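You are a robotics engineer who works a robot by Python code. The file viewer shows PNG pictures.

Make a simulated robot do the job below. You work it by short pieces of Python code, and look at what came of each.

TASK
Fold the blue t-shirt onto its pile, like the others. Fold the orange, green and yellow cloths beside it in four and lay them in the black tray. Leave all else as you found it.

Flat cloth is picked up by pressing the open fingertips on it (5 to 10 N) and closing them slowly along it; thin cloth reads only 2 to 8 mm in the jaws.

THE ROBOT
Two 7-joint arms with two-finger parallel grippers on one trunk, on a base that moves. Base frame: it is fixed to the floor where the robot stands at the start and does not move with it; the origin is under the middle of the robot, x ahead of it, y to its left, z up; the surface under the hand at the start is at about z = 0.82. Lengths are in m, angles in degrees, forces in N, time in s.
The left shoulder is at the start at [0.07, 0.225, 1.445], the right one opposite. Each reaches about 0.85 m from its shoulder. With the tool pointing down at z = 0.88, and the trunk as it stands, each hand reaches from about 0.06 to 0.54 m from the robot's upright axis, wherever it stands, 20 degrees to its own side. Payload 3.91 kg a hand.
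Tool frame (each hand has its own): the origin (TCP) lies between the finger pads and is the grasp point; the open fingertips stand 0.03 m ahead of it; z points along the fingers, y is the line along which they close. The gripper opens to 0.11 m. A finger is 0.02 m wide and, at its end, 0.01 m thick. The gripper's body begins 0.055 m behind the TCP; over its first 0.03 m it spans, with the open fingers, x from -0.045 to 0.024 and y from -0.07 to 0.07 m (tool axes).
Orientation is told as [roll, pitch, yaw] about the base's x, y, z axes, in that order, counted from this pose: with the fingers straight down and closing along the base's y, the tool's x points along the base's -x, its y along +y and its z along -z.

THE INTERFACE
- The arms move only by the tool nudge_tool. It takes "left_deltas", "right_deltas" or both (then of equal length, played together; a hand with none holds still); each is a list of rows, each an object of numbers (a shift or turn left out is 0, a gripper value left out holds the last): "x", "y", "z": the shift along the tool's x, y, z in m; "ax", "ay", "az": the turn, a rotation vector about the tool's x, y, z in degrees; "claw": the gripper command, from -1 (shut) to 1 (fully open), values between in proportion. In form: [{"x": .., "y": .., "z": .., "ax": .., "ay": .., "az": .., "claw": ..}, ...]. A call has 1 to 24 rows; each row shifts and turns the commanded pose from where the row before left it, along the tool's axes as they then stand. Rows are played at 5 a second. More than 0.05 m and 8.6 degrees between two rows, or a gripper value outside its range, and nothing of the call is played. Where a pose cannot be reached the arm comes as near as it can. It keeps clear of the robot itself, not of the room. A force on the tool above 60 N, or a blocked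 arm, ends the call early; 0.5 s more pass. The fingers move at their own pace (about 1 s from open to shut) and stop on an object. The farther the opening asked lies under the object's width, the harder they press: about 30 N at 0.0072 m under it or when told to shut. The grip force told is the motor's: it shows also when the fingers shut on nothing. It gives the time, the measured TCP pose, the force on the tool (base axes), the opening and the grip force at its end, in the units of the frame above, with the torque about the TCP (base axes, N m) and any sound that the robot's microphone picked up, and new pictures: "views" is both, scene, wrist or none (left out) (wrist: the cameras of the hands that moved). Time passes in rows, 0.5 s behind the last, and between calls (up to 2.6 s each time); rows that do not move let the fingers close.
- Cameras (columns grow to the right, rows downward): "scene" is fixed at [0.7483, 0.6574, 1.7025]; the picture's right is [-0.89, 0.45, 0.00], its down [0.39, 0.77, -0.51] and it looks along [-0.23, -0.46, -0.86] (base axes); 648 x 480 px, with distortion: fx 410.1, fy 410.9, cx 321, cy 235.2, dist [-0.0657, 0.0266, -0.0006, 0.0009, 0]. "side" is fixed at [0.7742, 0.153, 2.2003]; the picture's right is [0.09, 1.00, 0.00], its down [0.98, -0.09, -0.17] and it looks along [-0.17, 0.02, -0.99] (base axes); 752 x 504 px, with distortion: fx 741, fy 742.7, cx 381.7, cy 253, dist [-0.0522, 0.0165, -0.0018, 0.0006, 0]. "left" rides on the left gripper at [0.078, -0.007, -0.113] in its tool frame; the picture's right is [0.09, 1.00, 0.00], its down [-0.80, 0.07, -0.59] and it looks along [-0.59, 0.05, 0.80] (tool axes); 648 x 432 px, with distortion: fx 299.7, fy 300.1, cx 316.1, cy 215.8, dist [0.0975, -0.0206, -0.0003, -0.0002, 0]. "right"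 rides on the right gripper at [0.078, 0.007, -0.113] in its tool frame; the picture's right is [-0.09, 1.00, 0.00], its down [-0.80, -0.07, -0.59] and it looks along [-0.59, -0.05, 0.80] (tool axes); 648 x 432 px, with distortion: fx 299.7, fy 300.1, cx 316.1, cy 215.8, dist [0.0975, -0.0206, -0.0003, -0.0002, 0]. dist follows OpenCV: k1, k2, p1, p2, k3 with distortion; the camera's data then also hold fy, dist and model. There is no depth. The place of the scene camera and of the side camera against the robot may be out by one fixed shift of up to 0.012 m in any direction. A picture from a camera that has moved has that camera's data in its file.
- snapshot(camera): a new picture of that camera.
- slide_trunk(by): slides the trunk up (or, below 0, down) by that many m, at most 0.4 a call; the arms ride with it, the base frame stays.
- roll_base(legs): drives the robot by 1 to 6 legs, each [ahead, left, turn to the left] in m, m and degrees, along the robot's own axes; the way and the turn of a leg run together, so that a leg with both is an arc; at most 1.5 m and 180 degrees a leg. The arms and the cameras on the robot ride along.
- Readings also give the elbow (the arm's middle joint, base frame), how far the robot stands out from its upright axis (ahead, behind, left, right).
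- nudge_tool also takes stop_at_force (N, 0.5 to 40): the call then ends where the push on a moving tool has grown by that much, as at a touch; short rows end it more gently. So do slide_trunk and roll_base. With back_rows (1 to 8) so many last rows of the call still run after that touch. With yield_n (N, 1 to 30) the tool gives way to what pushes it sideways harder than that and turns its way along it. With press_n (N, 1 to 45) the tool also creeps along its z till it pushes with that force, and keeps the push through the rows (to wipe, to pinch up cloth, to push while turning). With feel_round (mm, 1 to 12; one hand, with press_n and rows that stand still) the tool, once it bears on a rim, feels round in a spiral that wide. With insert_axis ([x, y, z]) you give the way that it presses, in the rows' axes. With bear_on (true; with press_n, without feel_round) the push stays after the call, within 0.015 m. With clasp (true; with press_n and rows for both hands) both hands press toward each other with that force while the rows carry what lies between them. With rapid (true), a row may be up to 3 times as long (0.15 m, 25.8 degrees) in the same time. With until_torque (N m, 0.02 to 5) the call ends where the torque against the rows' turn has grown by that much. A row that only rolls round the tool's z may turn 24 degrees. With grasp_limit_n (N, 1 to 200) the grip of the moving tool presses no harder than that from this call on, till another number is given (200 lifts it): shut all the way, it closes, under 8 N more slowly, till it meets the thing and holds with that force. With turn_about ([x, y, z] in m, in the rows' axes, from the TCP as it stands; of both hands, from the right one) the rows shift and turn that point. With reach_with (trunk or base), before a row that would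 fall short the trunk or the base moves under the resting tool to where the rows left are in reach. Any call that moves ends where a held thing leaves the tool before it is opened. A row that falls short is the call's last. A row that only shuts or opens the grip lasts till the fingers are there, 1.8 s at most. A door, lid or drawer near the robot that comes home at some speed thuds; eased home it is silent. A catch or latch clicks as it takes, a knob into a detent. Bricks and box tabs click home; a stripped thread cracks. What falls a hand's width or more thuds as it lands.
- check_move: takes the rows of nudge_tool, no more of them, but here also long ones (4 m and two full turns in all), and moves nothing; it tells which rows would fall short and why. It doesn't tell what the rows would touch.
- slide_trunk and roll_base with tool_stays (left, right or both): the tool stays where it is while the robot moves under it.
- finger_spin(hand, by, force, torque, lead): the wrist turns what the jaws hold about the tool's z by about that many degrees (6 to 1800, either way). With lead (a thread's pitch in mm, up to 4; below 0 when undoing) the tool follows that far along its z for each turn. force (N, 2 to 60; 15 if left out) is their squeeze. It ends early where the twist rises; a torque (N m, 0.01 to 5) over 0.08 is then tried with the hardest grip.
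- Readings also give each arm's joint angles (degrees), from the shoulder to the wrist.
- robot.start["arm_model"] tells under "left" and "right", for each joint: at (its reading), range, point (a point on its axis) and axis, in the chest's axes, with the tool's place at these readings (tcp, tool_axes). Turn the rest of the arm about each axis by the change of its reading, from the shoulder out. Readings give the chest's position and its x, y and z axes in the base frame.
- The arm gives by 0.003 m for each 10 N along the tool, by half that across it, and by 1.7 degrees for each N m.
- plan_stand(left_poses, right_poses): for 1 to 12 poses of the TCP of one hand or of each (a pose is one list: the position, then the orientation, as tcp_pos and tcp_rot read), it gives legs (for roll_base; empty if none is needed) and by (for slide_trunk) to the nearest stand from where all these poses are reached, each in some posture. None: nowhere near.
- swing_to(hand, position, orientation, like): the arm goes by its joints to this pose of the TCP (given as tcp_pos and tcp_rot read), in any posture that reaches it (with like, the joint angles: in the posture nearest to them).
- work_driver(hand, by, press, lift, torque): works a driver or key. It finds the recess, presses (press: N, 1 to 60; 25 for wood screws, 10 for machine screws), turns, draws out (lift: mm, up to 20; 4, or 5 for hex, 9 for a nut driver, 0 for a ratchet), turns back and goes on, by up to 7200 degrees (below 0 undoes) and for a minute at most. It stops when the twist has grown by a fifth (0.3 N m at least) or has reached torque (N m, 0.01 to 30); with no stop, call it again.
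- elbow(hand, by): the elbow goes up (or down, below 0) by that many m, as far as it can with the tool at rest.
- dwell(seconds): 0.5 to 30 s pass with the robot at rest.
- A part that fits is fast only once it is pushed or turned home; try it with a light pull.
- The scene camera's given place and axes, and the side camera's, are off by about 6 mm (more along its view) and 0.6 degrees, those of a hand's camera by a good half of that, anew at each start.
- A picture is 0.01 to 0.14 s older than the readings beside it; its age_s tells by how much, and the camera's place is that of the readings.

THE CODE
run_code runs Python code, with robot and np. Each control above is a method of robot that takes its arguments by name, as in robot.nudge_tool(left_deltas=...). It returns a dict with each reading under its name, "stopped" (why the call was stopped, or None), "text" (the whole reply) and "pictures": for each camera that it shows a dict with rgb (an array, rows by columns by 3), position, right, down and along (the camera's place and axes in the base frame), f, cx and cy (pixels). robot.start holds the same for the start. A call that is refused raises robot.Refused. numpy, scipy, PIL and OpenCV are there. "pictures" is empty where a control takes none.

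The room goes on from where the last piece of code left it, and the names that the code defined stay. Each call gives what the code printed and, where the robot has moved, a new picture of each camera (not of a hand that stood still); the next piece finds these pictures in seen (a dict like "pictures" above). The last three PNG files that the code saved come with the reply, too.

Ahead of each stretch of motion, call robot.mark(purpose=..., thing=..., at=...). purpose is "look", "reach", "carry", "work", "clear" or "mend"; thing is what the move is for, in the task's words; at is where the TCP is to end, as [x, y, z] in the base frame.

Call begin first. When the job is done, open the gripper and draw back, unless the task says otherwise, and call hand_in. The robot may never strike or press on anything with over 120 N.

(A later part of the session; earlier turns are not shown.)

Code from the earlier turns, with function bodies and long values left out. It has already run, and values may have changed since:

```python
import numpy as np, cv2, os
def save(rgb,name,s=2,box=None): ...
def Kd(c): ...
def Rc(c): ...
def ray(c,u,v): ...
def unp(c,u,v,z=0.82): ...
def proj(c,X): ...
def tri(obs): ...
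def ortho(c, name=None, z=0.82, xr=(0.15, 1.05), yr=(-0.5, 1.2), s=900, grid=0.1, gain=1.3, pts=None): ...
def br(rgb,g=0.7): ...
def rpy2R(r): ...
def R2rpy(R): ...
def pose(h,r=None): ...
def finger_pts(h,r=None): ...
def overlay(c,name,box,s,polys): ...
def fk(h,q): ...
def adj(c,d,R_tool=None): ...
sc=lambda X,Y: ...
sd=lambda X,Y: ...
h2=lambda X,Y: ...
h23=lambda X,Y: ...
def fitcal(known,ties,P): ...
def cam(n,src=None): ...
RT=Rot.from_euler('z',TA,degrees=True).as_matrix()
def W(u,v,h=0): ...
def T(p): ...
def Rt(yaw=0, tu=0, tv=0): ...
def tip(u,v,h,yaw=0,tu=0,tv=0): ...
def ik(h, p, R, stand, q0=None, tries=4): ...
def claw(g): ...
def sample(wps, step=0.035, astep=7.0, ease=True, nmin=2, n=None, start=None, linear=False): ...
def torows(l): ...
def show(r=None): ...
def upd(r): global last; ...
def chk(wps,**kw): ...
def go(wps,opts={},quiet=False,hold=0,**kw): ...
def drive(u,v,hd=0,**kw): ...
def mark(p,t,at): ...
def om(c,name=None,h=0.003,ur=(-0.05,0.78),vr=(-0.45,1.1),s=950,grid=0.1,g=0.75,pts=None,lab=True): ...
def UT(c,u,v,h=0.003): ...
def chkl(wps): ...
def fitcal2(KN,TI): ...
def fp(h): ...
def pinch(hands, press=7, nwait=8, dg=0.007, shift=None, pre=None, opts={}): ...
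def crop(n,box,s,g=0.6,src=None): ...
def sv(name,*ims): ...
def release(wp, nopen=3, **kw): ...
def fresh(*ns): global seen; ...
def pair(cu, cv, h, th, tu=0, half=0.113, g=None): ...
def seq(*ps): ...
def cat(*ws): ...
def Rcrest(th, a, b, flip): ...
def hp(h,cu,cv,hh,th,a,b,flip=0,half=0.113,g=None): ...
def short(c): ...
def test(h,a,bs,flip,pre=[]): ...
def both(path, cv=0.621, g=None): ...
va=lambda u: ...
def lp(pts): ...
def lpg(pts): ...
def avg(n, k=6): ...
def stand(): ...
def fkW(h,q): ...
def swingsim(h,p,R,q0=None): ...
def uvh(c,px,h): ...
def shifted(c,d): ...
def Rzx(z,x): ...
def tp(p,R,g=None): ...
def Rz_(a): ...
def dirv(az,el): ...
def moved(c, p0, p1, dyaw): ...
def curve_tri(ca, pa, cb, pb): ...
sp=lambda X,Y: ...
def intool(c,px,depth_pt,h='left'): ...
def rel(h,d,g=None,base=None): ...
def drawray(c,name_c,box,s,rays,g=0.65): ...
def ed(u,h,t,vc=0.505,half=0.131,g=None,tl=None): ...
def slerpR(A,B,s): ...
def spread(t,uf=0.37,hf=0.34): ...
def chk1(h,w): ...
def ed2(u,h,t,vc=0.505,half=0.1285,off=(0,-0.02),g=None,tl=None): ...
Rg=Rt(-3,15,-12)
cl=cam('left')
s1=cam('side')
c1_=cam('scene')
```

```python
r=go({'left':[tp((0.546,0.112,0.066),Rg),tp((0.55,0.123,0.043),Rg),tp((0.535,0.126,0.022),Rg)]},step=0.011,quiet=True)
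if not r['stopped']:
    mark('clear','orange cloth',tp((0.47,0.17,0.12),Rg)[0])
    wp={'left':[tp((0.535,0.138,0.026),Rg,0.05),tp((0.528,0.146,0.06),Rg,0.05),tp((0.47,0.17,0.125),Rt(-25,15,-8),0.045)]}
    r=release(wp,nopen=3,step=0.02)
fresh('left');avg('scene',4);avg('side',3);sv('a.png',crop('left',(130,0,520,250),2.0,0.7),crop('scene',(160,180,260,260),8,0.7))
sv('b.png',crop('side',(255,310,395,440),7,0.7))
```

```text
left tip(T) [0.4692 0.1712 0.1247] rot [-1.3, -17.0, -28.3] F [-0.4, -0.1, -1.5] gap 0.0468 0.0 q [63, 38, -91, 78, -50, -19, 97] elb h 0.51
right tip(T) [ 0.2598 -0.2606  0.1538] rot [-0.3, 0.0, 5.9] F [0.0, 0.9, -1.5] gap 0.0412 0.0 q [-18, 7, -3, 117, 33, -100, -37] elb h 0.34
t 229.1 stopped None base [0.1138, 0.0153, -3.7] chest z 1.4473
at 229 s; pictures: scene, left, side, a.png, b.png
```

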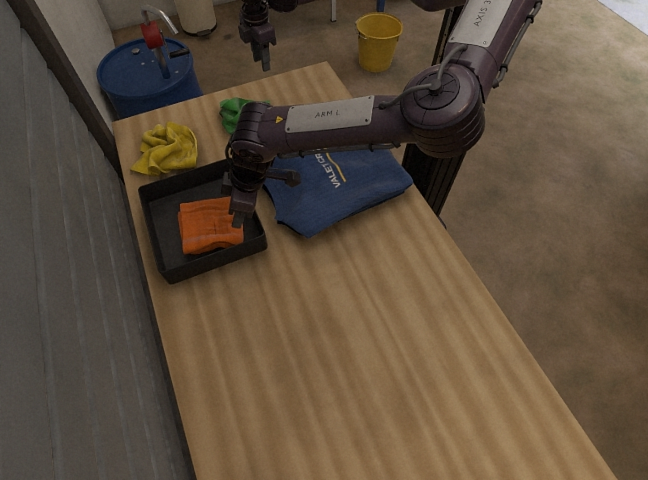

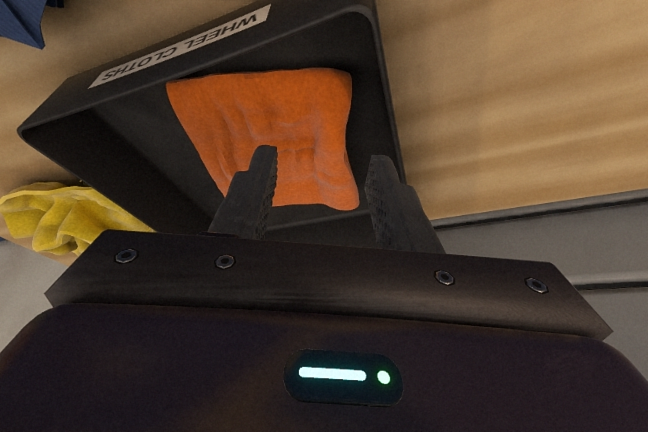

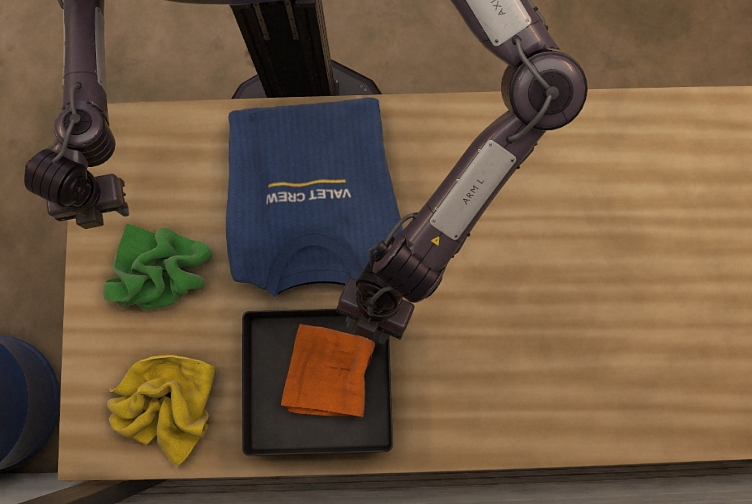

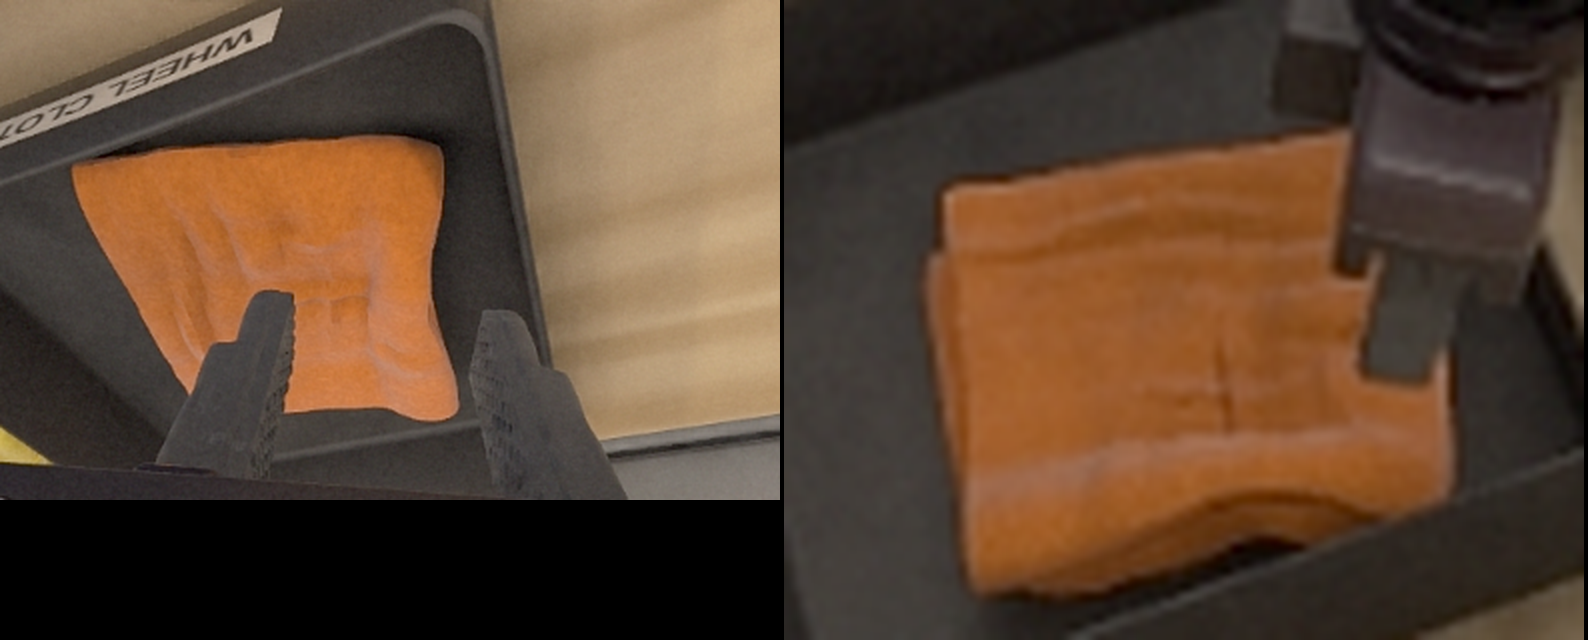

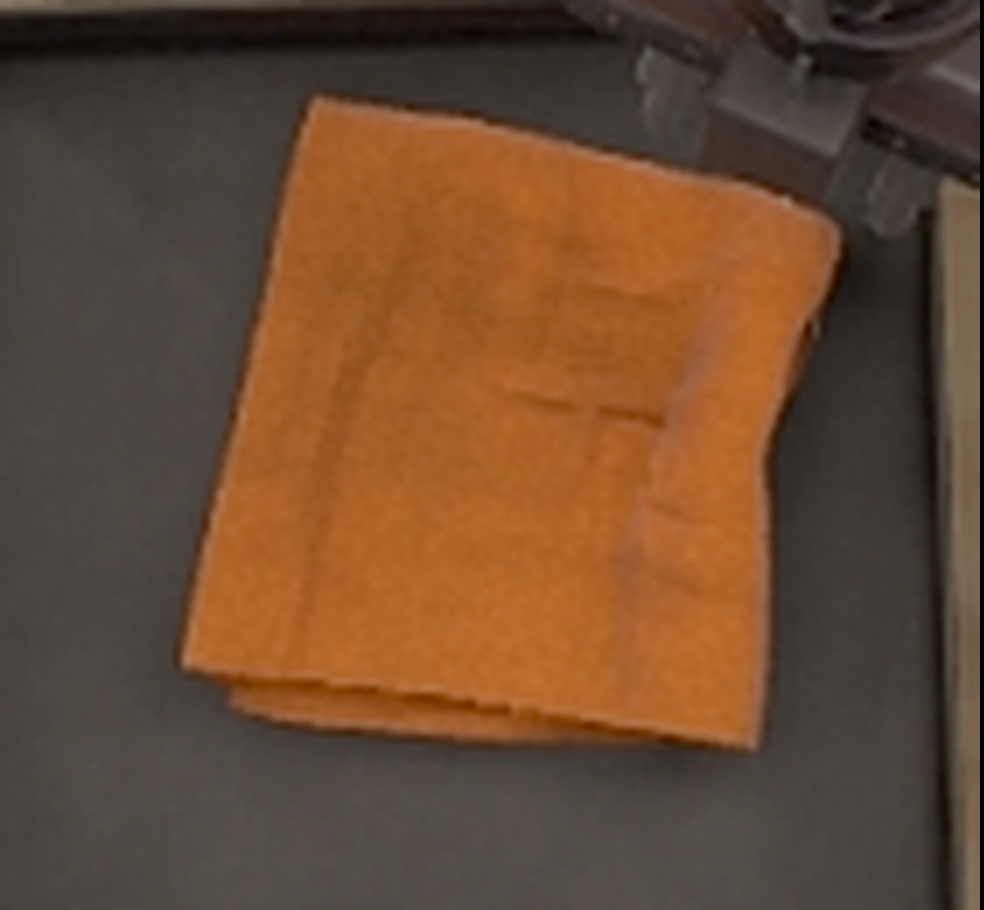

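```python
avg('right',3);cr=cam('right');s1=cam('side')
X,e=tri([(cr,291.5,72.5),(s1,127,223.5)]);print(T(X).round(4),e)
om(cr,'a.png',h=0.005,ur=(0.22,0.42),vr=(-0.36,-0.1),s=4000,grid=0.02)
```

```text
[ 0.2464 -0.2799  0.0064] [0.000684804680158884, 0.0006848046801588438]
at 229 s; pictures: a.png
```

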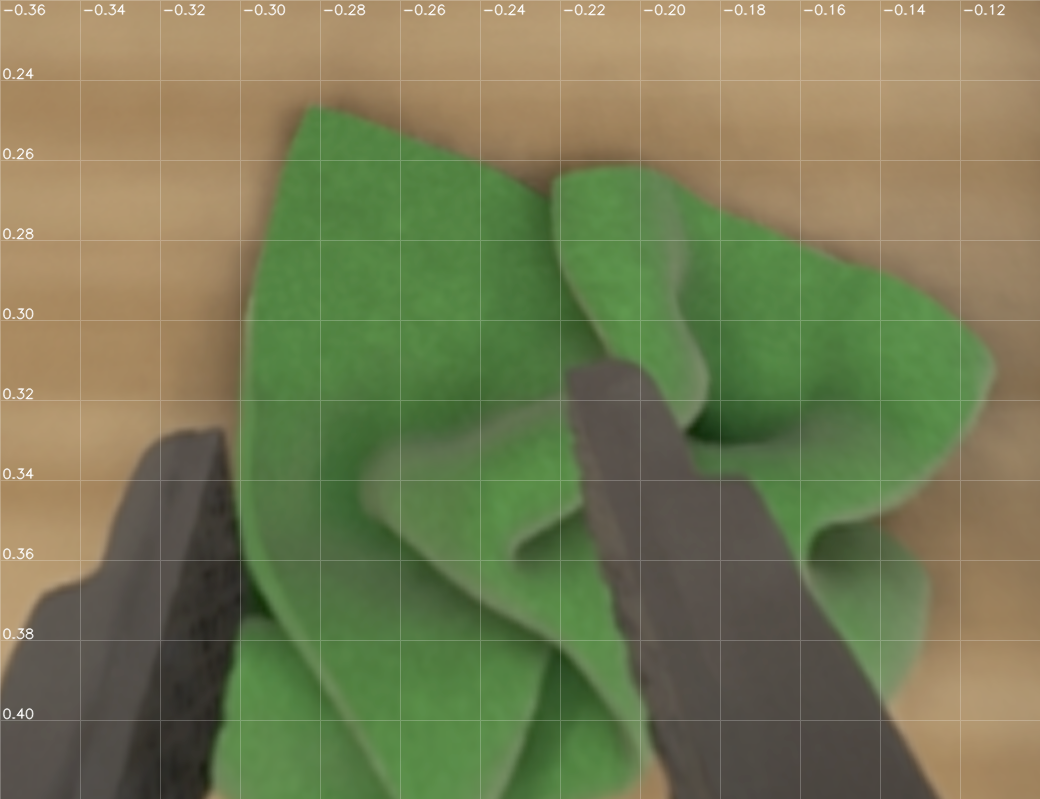

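```python
A_=np.array([0.2463,-0.2815]);e1=np.array([0.32,0.947]);e2=np.array([0.95,-0.31]);pc=A_+0.0165*e1+0.0275*e2
RLv=Rzx(dirv(-60,-15),[0,0,-1])
wp={'right':[(*tip(pc[0]-0.008,pc[1]+0.003,0.06,58),0.038),(*tip(pc[0],pc[1],0.012,72),0.038)],
    'left':[tp((0.38,0.19,0.2),slerpR(pose('left')[1],RLv,0.5),0.04),tp((0.29,0.10,0.27),RLv,0.04)]}
c=chk(wp)
if 'every row' in c['text']:
    mark('reach','green cloth',wp['right'][-1][0])
    r=go(wp);fresh('right');a=crop('right',(180,40,440,250),2.9,0.8)
    r=pinch(['right'],press=8,nwait=6,pre={'right':[0,0,-0.007]},dg=0.006)
    fresh('right');sv('a.png',a,crop('right',(180,40,440,250),2.9,0.8))
```

```text
rows 14 every row is in reach
rows 14
left tip(T) [0.2895 0.0998 0.2694] rot [0.9, -74.8, -64.7] F [-0.8, 0.8, -3.1] gap 0.0406 0.0 q [39, 76, -100, 120, 20, 15, 44] elb h 0.55
right tip(T) [ 0.2776 -0.2736  0.0145] rot [0.2, 0.1, 68.3] F [1.0, 1.0, -1.6] gap 0.0381 0.1 q [-12, -2, 11, 90, 1, -78, -84] elb h 0.33
t 233.0 stopped None base [0.1138, 0.0153, -3.7] chest z 1.4473
["left joints allow a turn about the tool's z of: [220.0, -130.0]", "right joints allow a turn about the tool's z of: [60.0, -200.0]"]
left tip(T) [0.2899 0.1005 0.2698] rot [0.9, -74.9, -64.7] F [-0.9, 0.9, -3.1] gap 0.0406 0.1 q [39, 76, -100, 120, 20, 15, 44] elb h 0.55
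right tip(T) [ 0.2794 -0.2742  0.0033] rot [-0.3, 0.0, 68.5] F [1.1, 0.9, 7.8] gap 0.0064 5.1 q [-12, -2, 11, 88, 0, -76, -83] elb h 0.33
t 240.9 stopped None base [0.1138, 0.0153, -3.7] chest z 1.4473
["right joints allow a turn about the tool's z of: [60.0, -210.0]"]
at 241 s; pictures: scene, right, left, side, a.png
```

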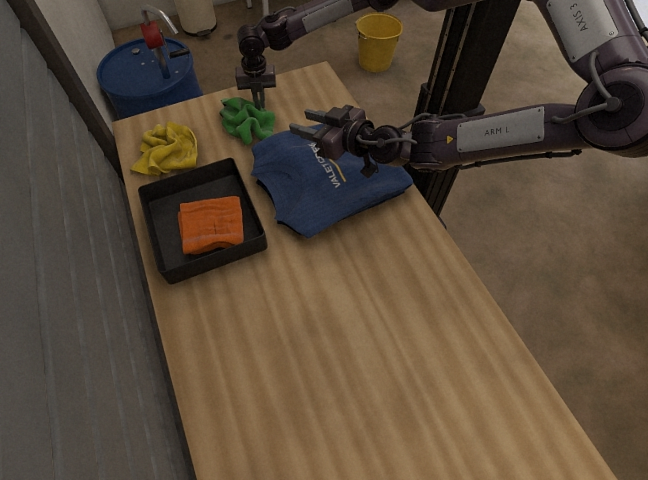

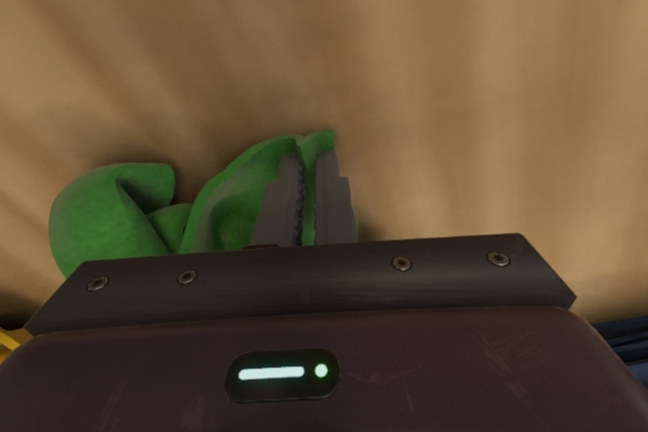

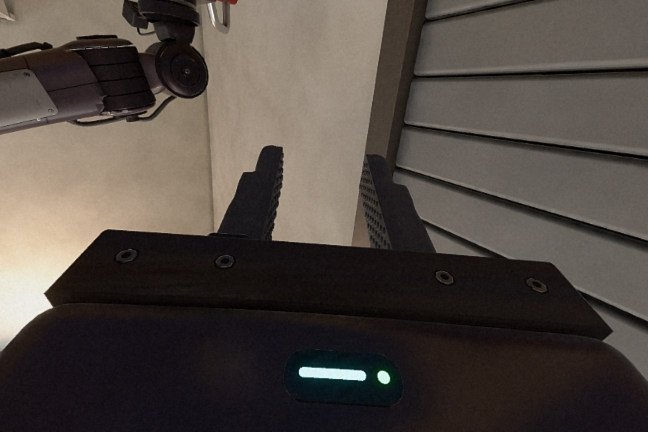

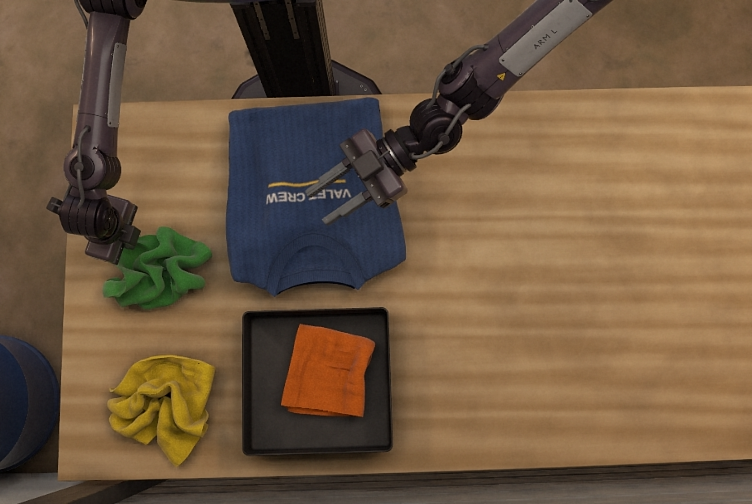

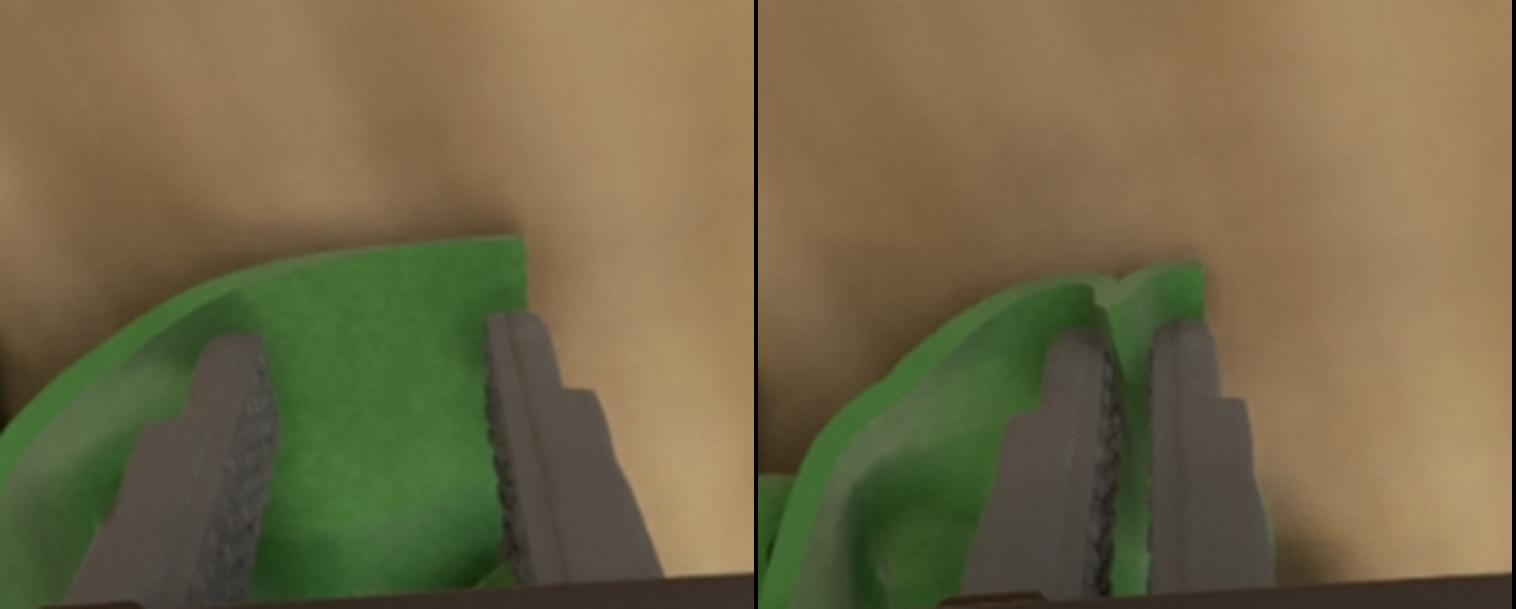

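```python
def liftpath(t,u=0.40,v=-0.12):
    return [tip(0.283,-0.272,0.05,72),tip(0.33,-0.235,0.23,80,t*0.4),tip(u-0.02,-0.18,0.41,88,t*0.85),tip(u,v,0.53,90,t)]
back=[tip(0.48,-0.12,0.32,90,40),tip(0.3,-0.2,0.15,90,10),tip(0.42,-0.2,0.02,90,0)]
for t,u in[(25,0.38),(35,0.40),(45,0.42),(60,0.45)]:
    w=liftpath(t,u);print(t,chk1('right',w)[:100],'|',chk1('right',w+back)[:100],'|',chk1('right',w+[tp((u,-0.10,0.5),Rz_(70)@Rt(90,t))]+back)[:100])
```

```text
25 OK | OK | OK
35 OK | OK | OK
45 OK | OK | OK
60 OK | OK | OK
at 241 s; pictures: scene, side
```

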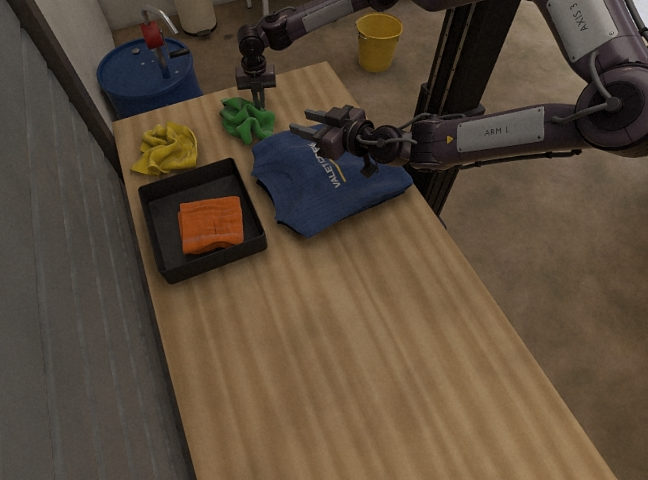

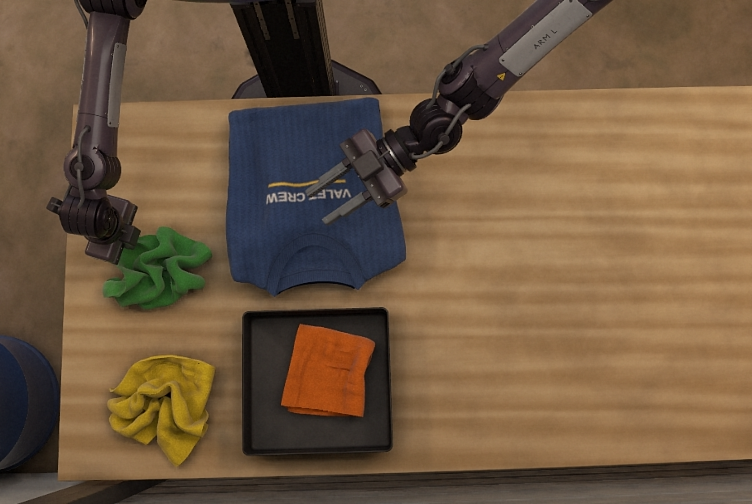

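```python
import inspect
show()
```

```text
left tip(T) [0.2899 0.1005 0.2698] rot [0.9, -74.9, -64.7] F [-0.9, 0.9, -3.1] gap 0.0406 0.1 q [39, 76, -100, 120, 20, 15, 44] elb h 0.55
right tip(T) [ 0.2794 -0.2742  0.0033] rot [-0.3, 0.0, 68.5] F [1.1, 0.9, 7.8] gap 0.0064 5.1 q [-12, -2, 11, 88, 0, -76, -83] elb h 0.33
t 240.9 stopped None base [0.1138, 0.0153, -3.7] chest z 1.4473
at 241 s; pictures: none, as the robot has not moved
```

```python
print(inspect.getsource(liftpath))
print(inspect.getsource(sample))
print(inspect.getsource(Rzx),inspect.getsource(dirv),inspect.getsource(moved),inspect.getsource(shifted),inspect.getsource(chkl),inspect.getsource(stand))
fresh('scene','side','left','right')
sv('a.png',crop('scene',(0,0,648,480),1.5))
sv('b.png',crop('side',(0,0,752,504),1.5))
sv('c.png',crop('left',(0,0,648,432),1.1),crop('right',(0,0,648,432),1.1))
```

```text
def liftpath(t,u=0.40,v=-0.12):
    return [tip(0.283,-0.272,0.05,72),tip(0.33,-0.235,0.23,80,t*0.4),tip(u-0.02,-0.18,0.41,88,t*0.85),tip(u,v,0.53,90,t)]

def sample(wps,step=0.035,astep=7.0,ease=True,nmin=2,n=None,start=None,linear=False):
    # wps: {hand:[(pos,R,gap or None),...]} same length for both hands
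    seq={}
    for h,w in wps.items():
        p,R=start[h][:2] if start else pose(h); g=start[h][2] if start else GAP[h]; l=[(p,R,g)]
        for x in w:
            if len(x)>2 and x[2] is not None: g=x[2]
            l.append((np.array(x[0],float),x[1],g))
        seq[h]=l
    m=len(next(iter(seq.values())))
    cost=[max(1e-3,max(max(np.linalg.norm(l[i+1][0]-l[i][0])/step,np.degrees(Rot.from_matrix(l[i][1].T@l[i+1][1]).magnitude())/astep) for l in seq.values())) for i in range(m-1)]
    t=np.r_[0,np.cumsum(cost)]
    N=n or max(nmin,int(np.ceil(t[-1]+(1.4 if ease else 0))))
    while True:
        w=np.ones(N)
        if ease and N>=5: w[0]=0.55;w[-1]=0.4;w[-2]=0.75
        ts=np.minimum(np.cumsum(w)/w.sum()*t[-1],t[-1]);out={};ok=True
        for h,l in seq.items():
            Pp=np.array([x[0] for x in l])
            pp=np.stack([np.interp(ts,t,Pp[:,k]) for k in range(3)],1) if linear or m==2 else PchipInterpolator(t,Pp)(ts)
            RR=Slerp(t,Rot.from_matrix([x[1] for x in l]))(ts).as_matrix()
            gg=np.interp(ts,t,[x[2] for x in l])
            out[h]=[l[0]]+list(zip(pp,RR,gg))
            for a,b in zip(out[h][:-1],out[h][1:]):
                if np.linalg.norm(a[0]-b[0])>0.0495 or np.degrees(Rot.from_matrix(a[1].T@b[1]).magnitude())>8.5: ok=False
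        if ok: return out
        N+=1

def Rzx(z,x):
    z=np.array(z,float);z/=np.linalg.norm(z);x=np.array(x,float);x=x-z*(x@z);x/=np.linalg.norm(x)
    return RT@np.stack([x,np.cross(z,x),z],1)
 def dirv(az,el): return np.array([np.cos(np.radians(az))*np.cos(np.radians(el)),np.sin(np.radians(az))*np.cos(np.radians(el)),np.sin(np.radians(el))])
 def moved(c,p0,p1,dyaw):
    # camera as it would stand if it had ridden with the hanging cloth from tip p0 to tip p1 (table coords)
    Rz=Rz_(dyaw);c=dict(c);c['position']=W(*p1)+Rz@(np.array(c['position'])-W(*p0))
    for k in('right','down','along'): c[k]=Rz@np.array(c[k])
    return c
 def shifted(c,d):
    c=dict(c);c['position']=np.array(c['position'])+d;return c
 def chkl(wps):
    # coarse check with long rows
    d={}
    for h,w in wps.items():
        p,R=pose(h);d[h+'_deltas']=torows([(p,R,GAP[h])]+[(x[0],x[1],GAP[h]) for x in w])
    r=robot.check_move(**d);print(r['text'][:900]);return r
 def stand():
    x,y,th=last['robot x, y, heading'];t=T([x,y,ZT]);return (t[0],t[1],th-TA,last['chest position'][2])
at 241 s; pictures: a.png, b.png, c.png
```

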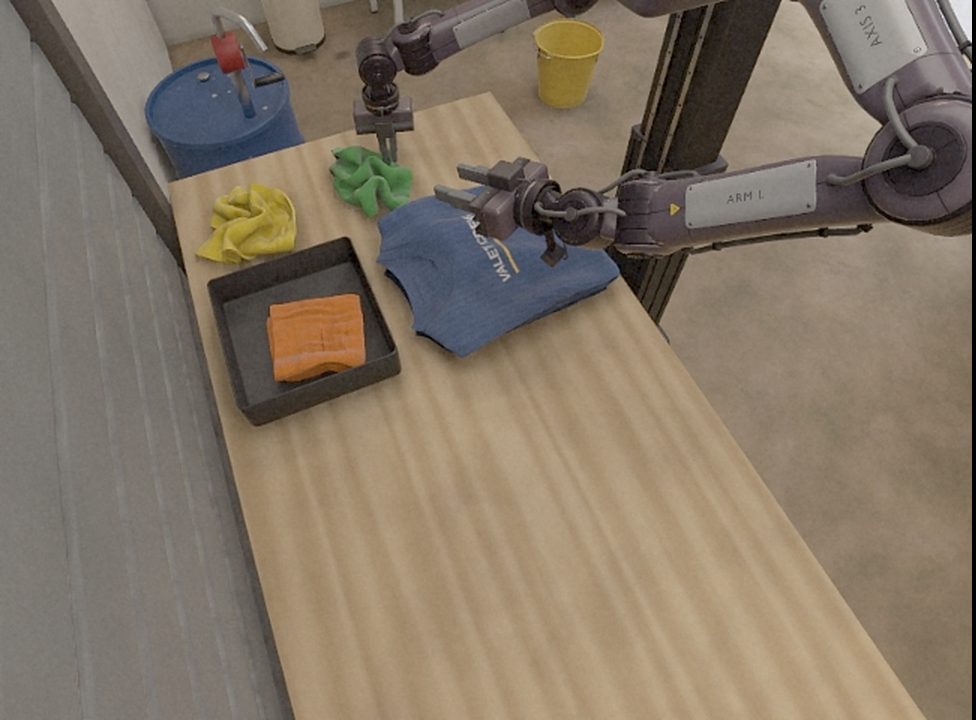

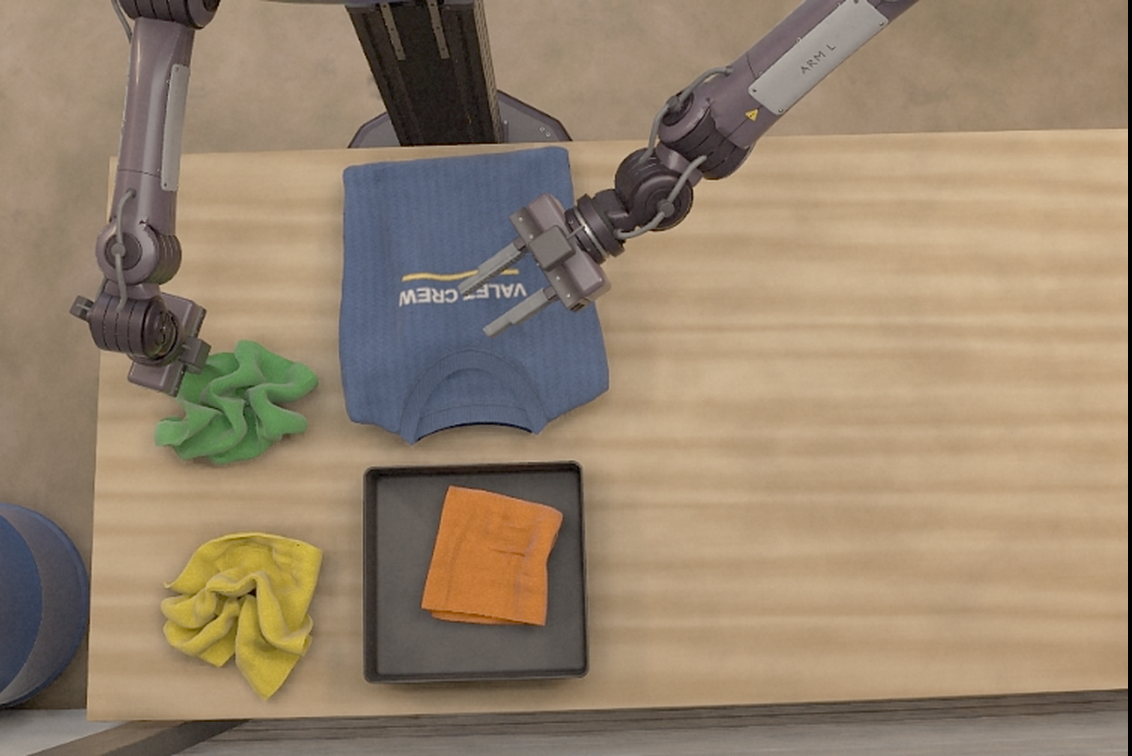

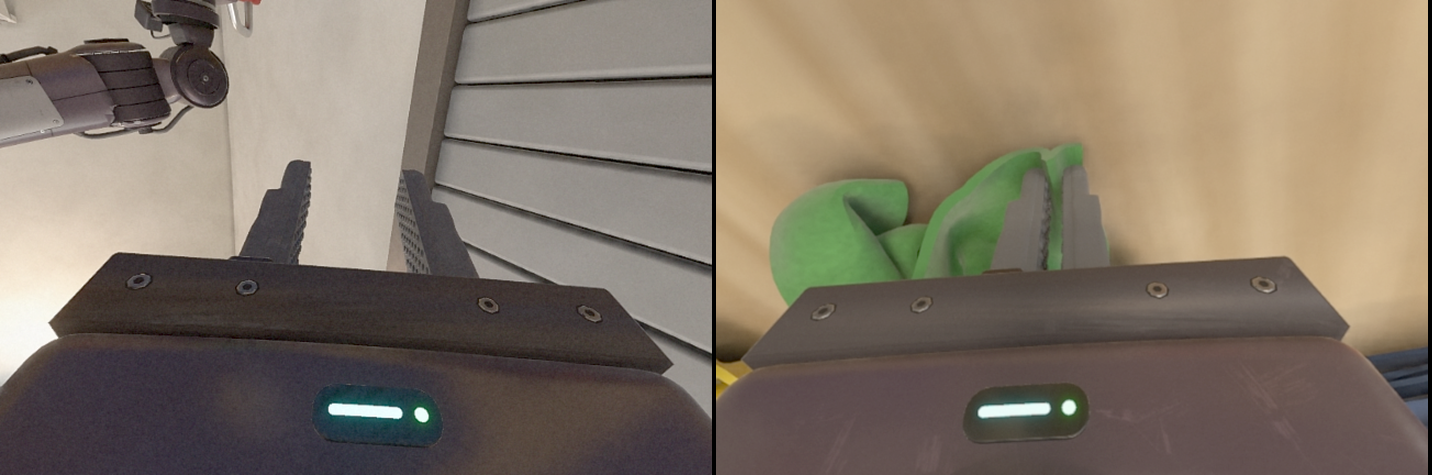

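```python
lp=liftpath(25,0.38)
mark('carry','green cloth',lp[-1][0])
r=go({'right':lp},step=0.032)
fresh('scene','side','left','right')
sv('a.png',crop('scene',(0,0,648,480),1.5))
sv('b.png',crop('side',(0,0,752,504),1.5))
sv('c.png',crop('left',(0,0,648,432),1.1),crop('right',(0,0,648,432),1.1))
```

```text
rows 19
left tip(T) [0.2899 0.1001 0.2697] rot [0.9, -74.9, -64.7] F [-1.1, 0.6, -3.0] gap 0.0406 0.0 q [39, 76, -100, 120, 20, 15, 44] elb h 0.55
right tip(T) [ 0.381  -0.1209  0.5252] rot [-24.6, -0.1, 86.1] F [1.0, 0.1, -1.3] gap 0.0059 3.1 q [140, 38, -111, 122, -76, 14, 82] elb h 0.81
t 247.7 stopped None base [0.1138, 0.0153, -3.7] chest z 1.4471
["right joints allow a turn about the tool's z of: [90.0, -260.0]"]
at 251 s; pictures: scene, right, side, a.png, b.png, c.png
```

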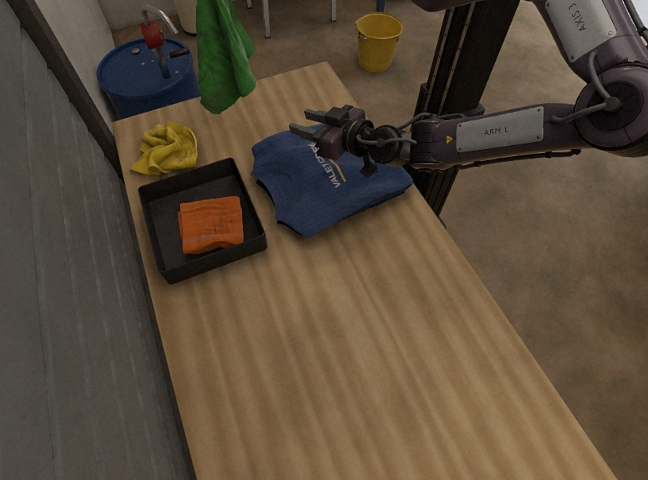

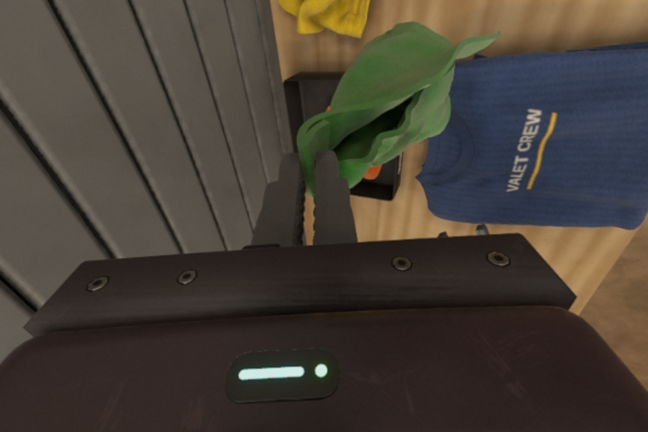

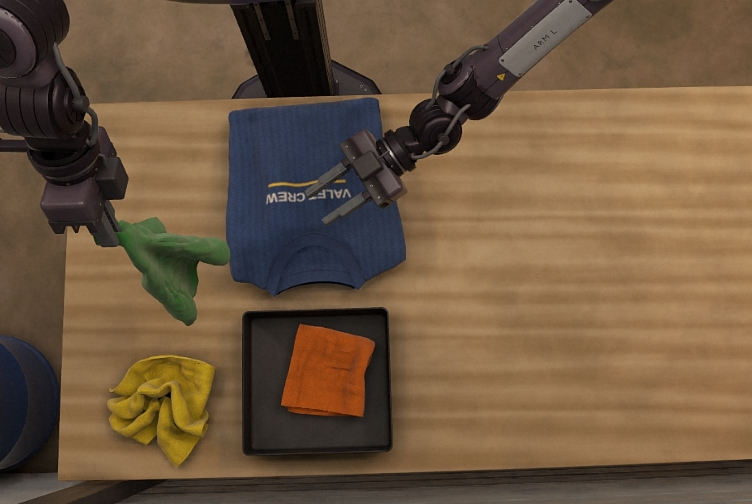

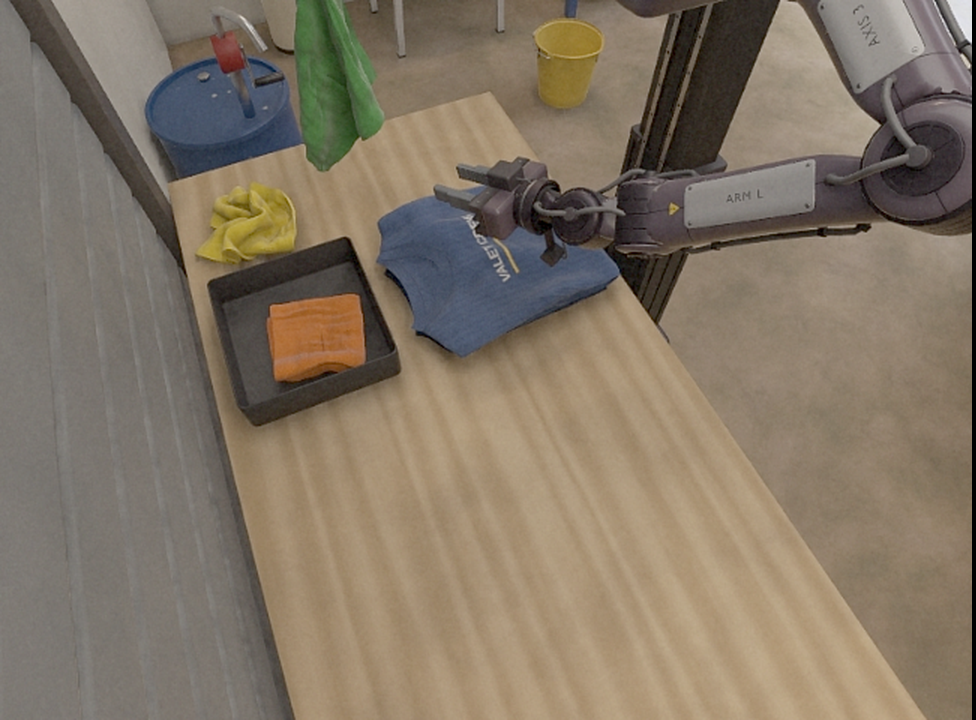

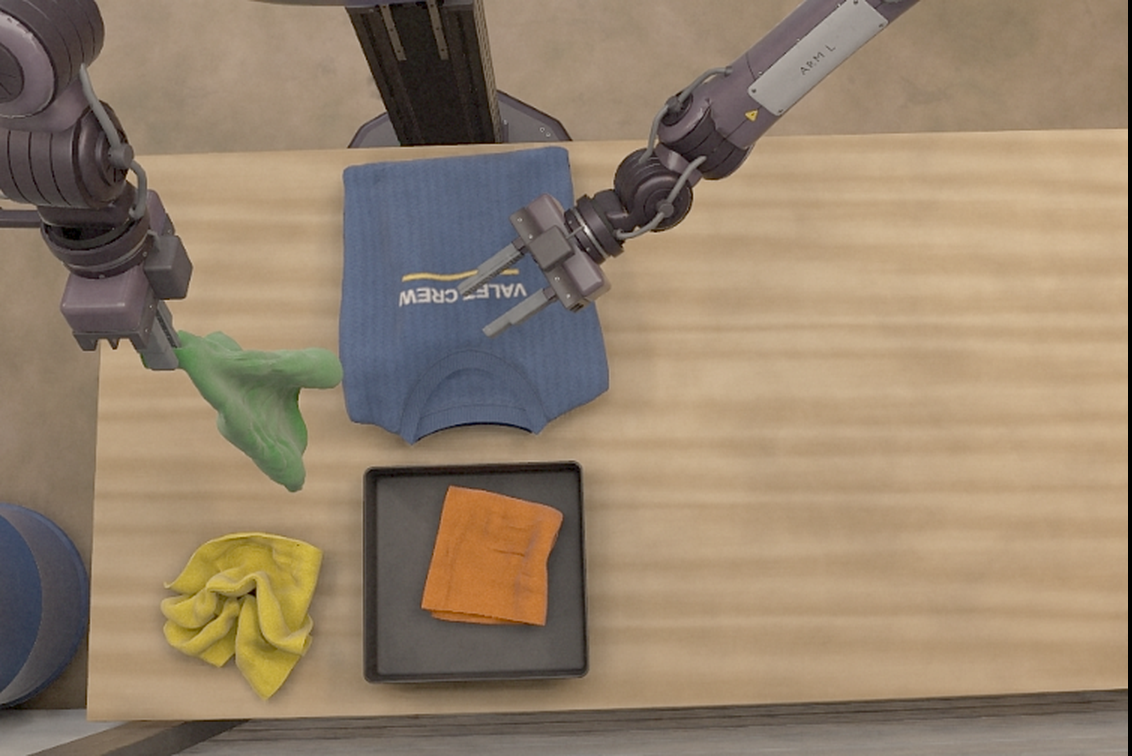

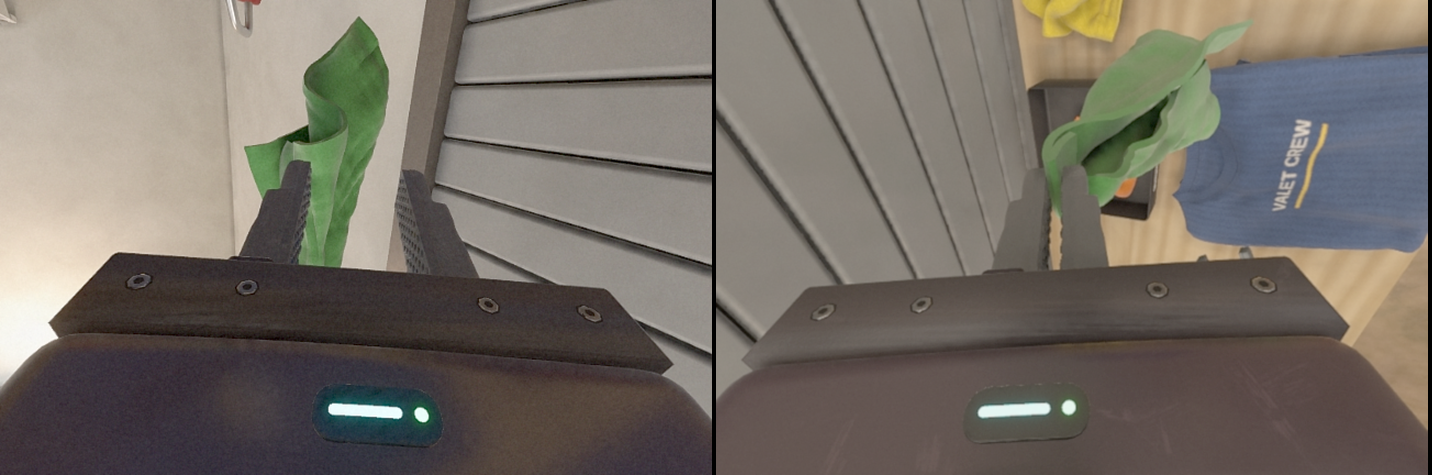

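```python
for n in('scene','side','left','right'): avg(n,6)
G0=dict(seen);G0tip=T(pose('right')[0]+pose('right')[1][:,2]*0.03)
sv('a.png',crop('scene',(170,0,290,130),7),crop('side',(90,190,250,340),5))
sv('b.png',crop('left',(200,0,380,250),4),crop('right',(280,0,520,220),4))
```

```text
at 255 s; pictures: a.png, b.png
```

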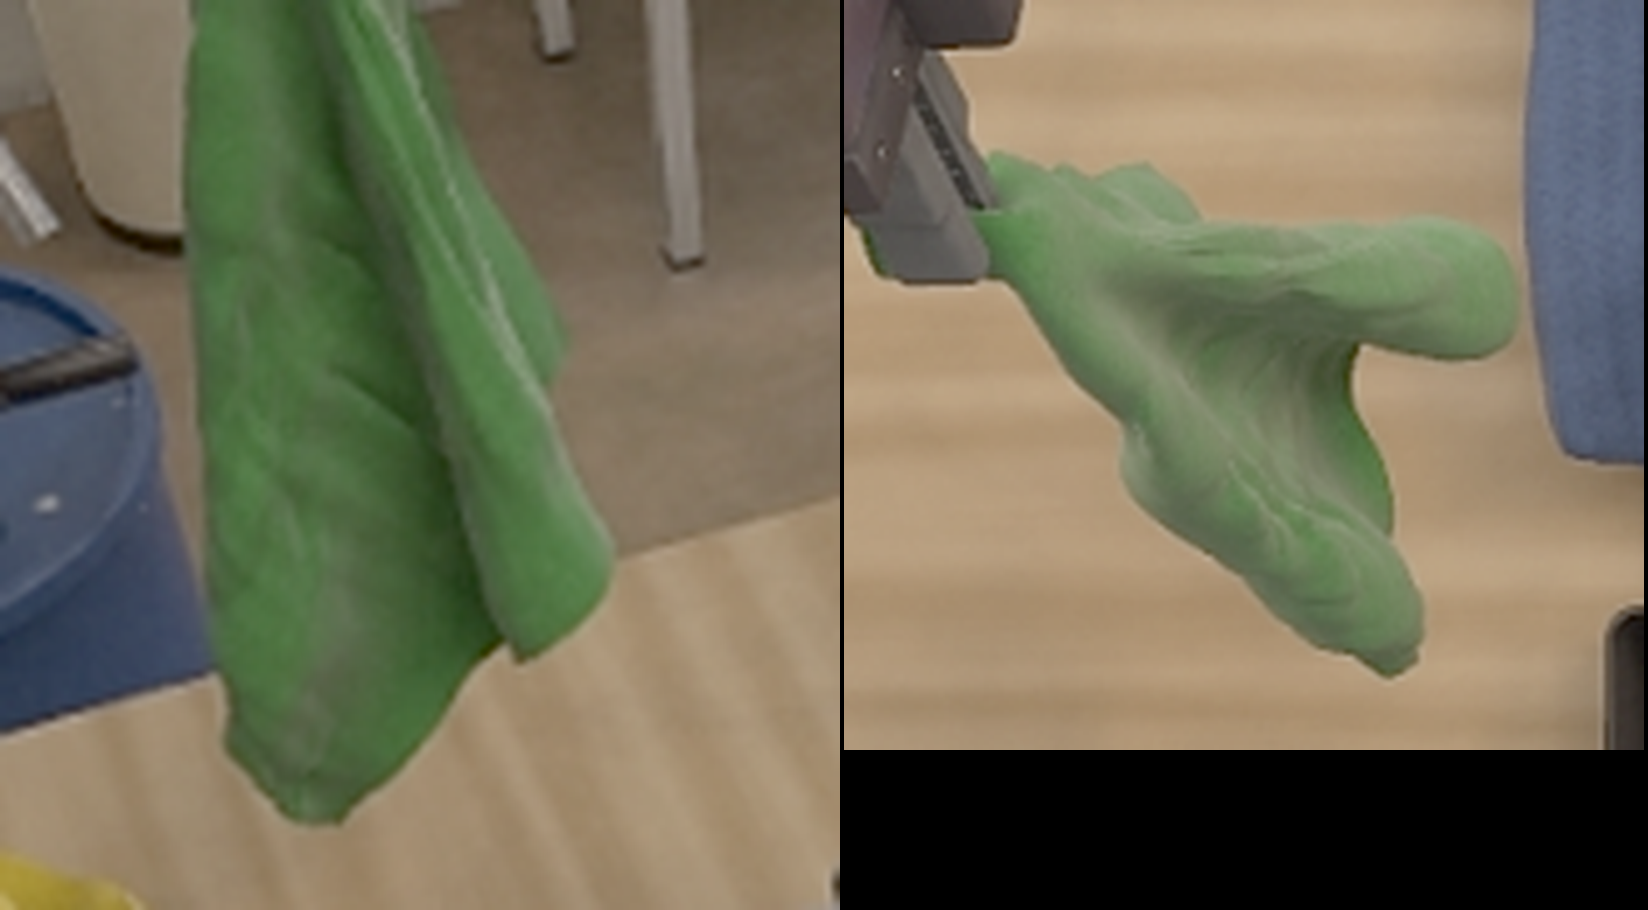

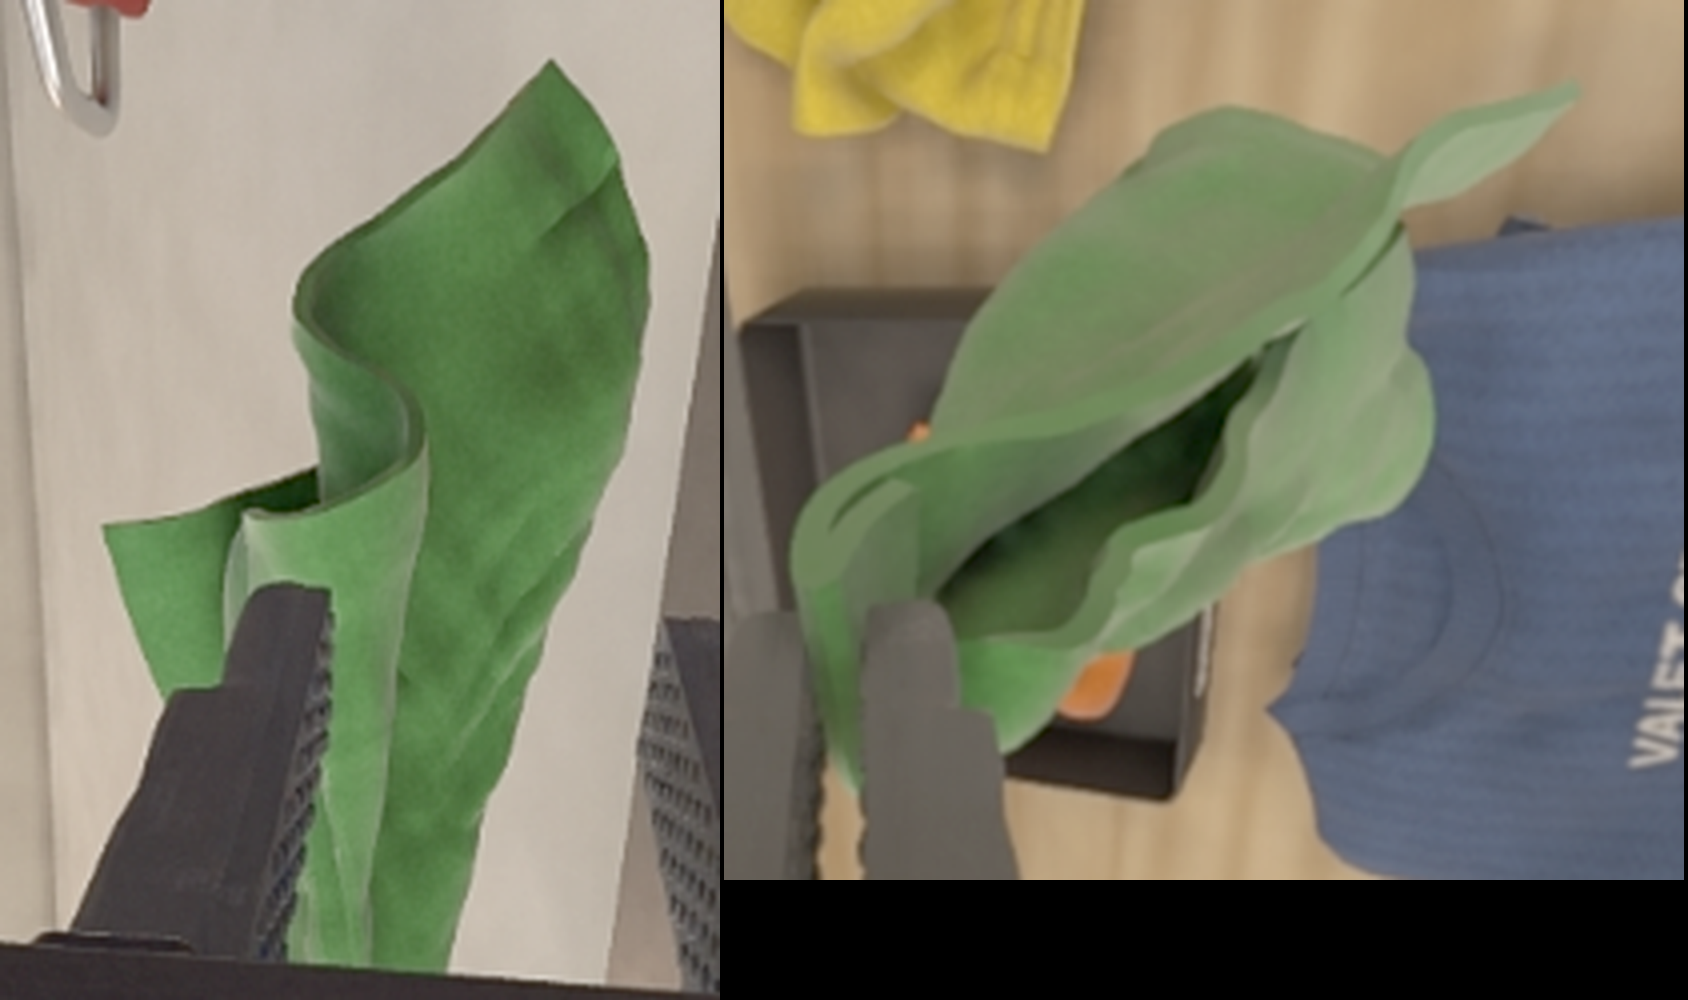

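```python
cl,cr,cs,cd=[cam(n,G0) for n in('left','right','scene','side')]
obs=[(cl,225.9,130.8),(cr,493,21.5),(cs,251,47.5)]
X,e=tri(obs);print('D',T(X).round(4),np.round(e,4),'rel',(T(X)-G0tip).round(3),proj(cd,X))
X2,e=tri(obs[:2]);print('D',T(X2).round(4),np.round(e,4),proj(cs,X2))
XC,e=tri([(cl,337.5,15),(cs,217.5,117)]);print('C',T(XC).round(4),np.round(e,4),proj(cr,XC),proj(cd,XC))
print(G0tip)
```

```text
D [ 0.3095 -0.1506  0.284 ] [0.0022 0.0011 0.0031] rel [-0.072 -0.03  -0.241] [[149.59118046 222.67169738]]
D [ 0.311  -0.1508  0.2832] [0.0006 0.0006] [[249.22699555  48.58161596]]
C [ 0.4285 -0.1074  0.1531] [0.0003 0.0003] [[391.89434057  53.18701917]] [[197.72274658 309.32827338]]
[ 0.38103168 -0.1208901   0.52522296]
at 255 s; pictures: none, as the robot has not moved
```

```python
mark('carry','green cloth',pose('right')[0]+W(-0.2,0.52)-W(-0.091,0.01))
r=drive(-0.2,0.52)
for n in('scene','side','left','right'): avg(n,5)
G1=dict(seen);G1tip=T(pose('right')[0]+pose('right')[1][:,2]*0.03)
sv('a.png',crop('scene',(0,0,648,480),1.5))
sv('b.png',crop('left',(200,0,380,250),4),crop('right',(280,0,520,220),4))
sv('c.png',crop('side',(0,0,752,504),1.5))
```

```text
base T [-0.198  0.508  0.   ]
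left tip(T) [0.18   0.6053 0.2698] rot [0.9, -74.9, -64.5] F [-0.9, 0.3, -3.1] gap 0.0406 0.1 q [39, 76, -100, 121, 20, 15, 44] elb h 0.55
right tip(T) [0.2722 0.3846 0.5262] rot [-24.6, -0.1, 86.4] F [1.0, -0.1, -1.1] gap 0.0059 3.2 q [140, 38, -111, 122, -76, 14, 82] elb h 0.81
t 258.4 stopped None base [0.0388, 0.5199, -3.3] chest z 1.4472
at 265 s; pictures: scene, right, left, side, a.png, b.png, c.png
```

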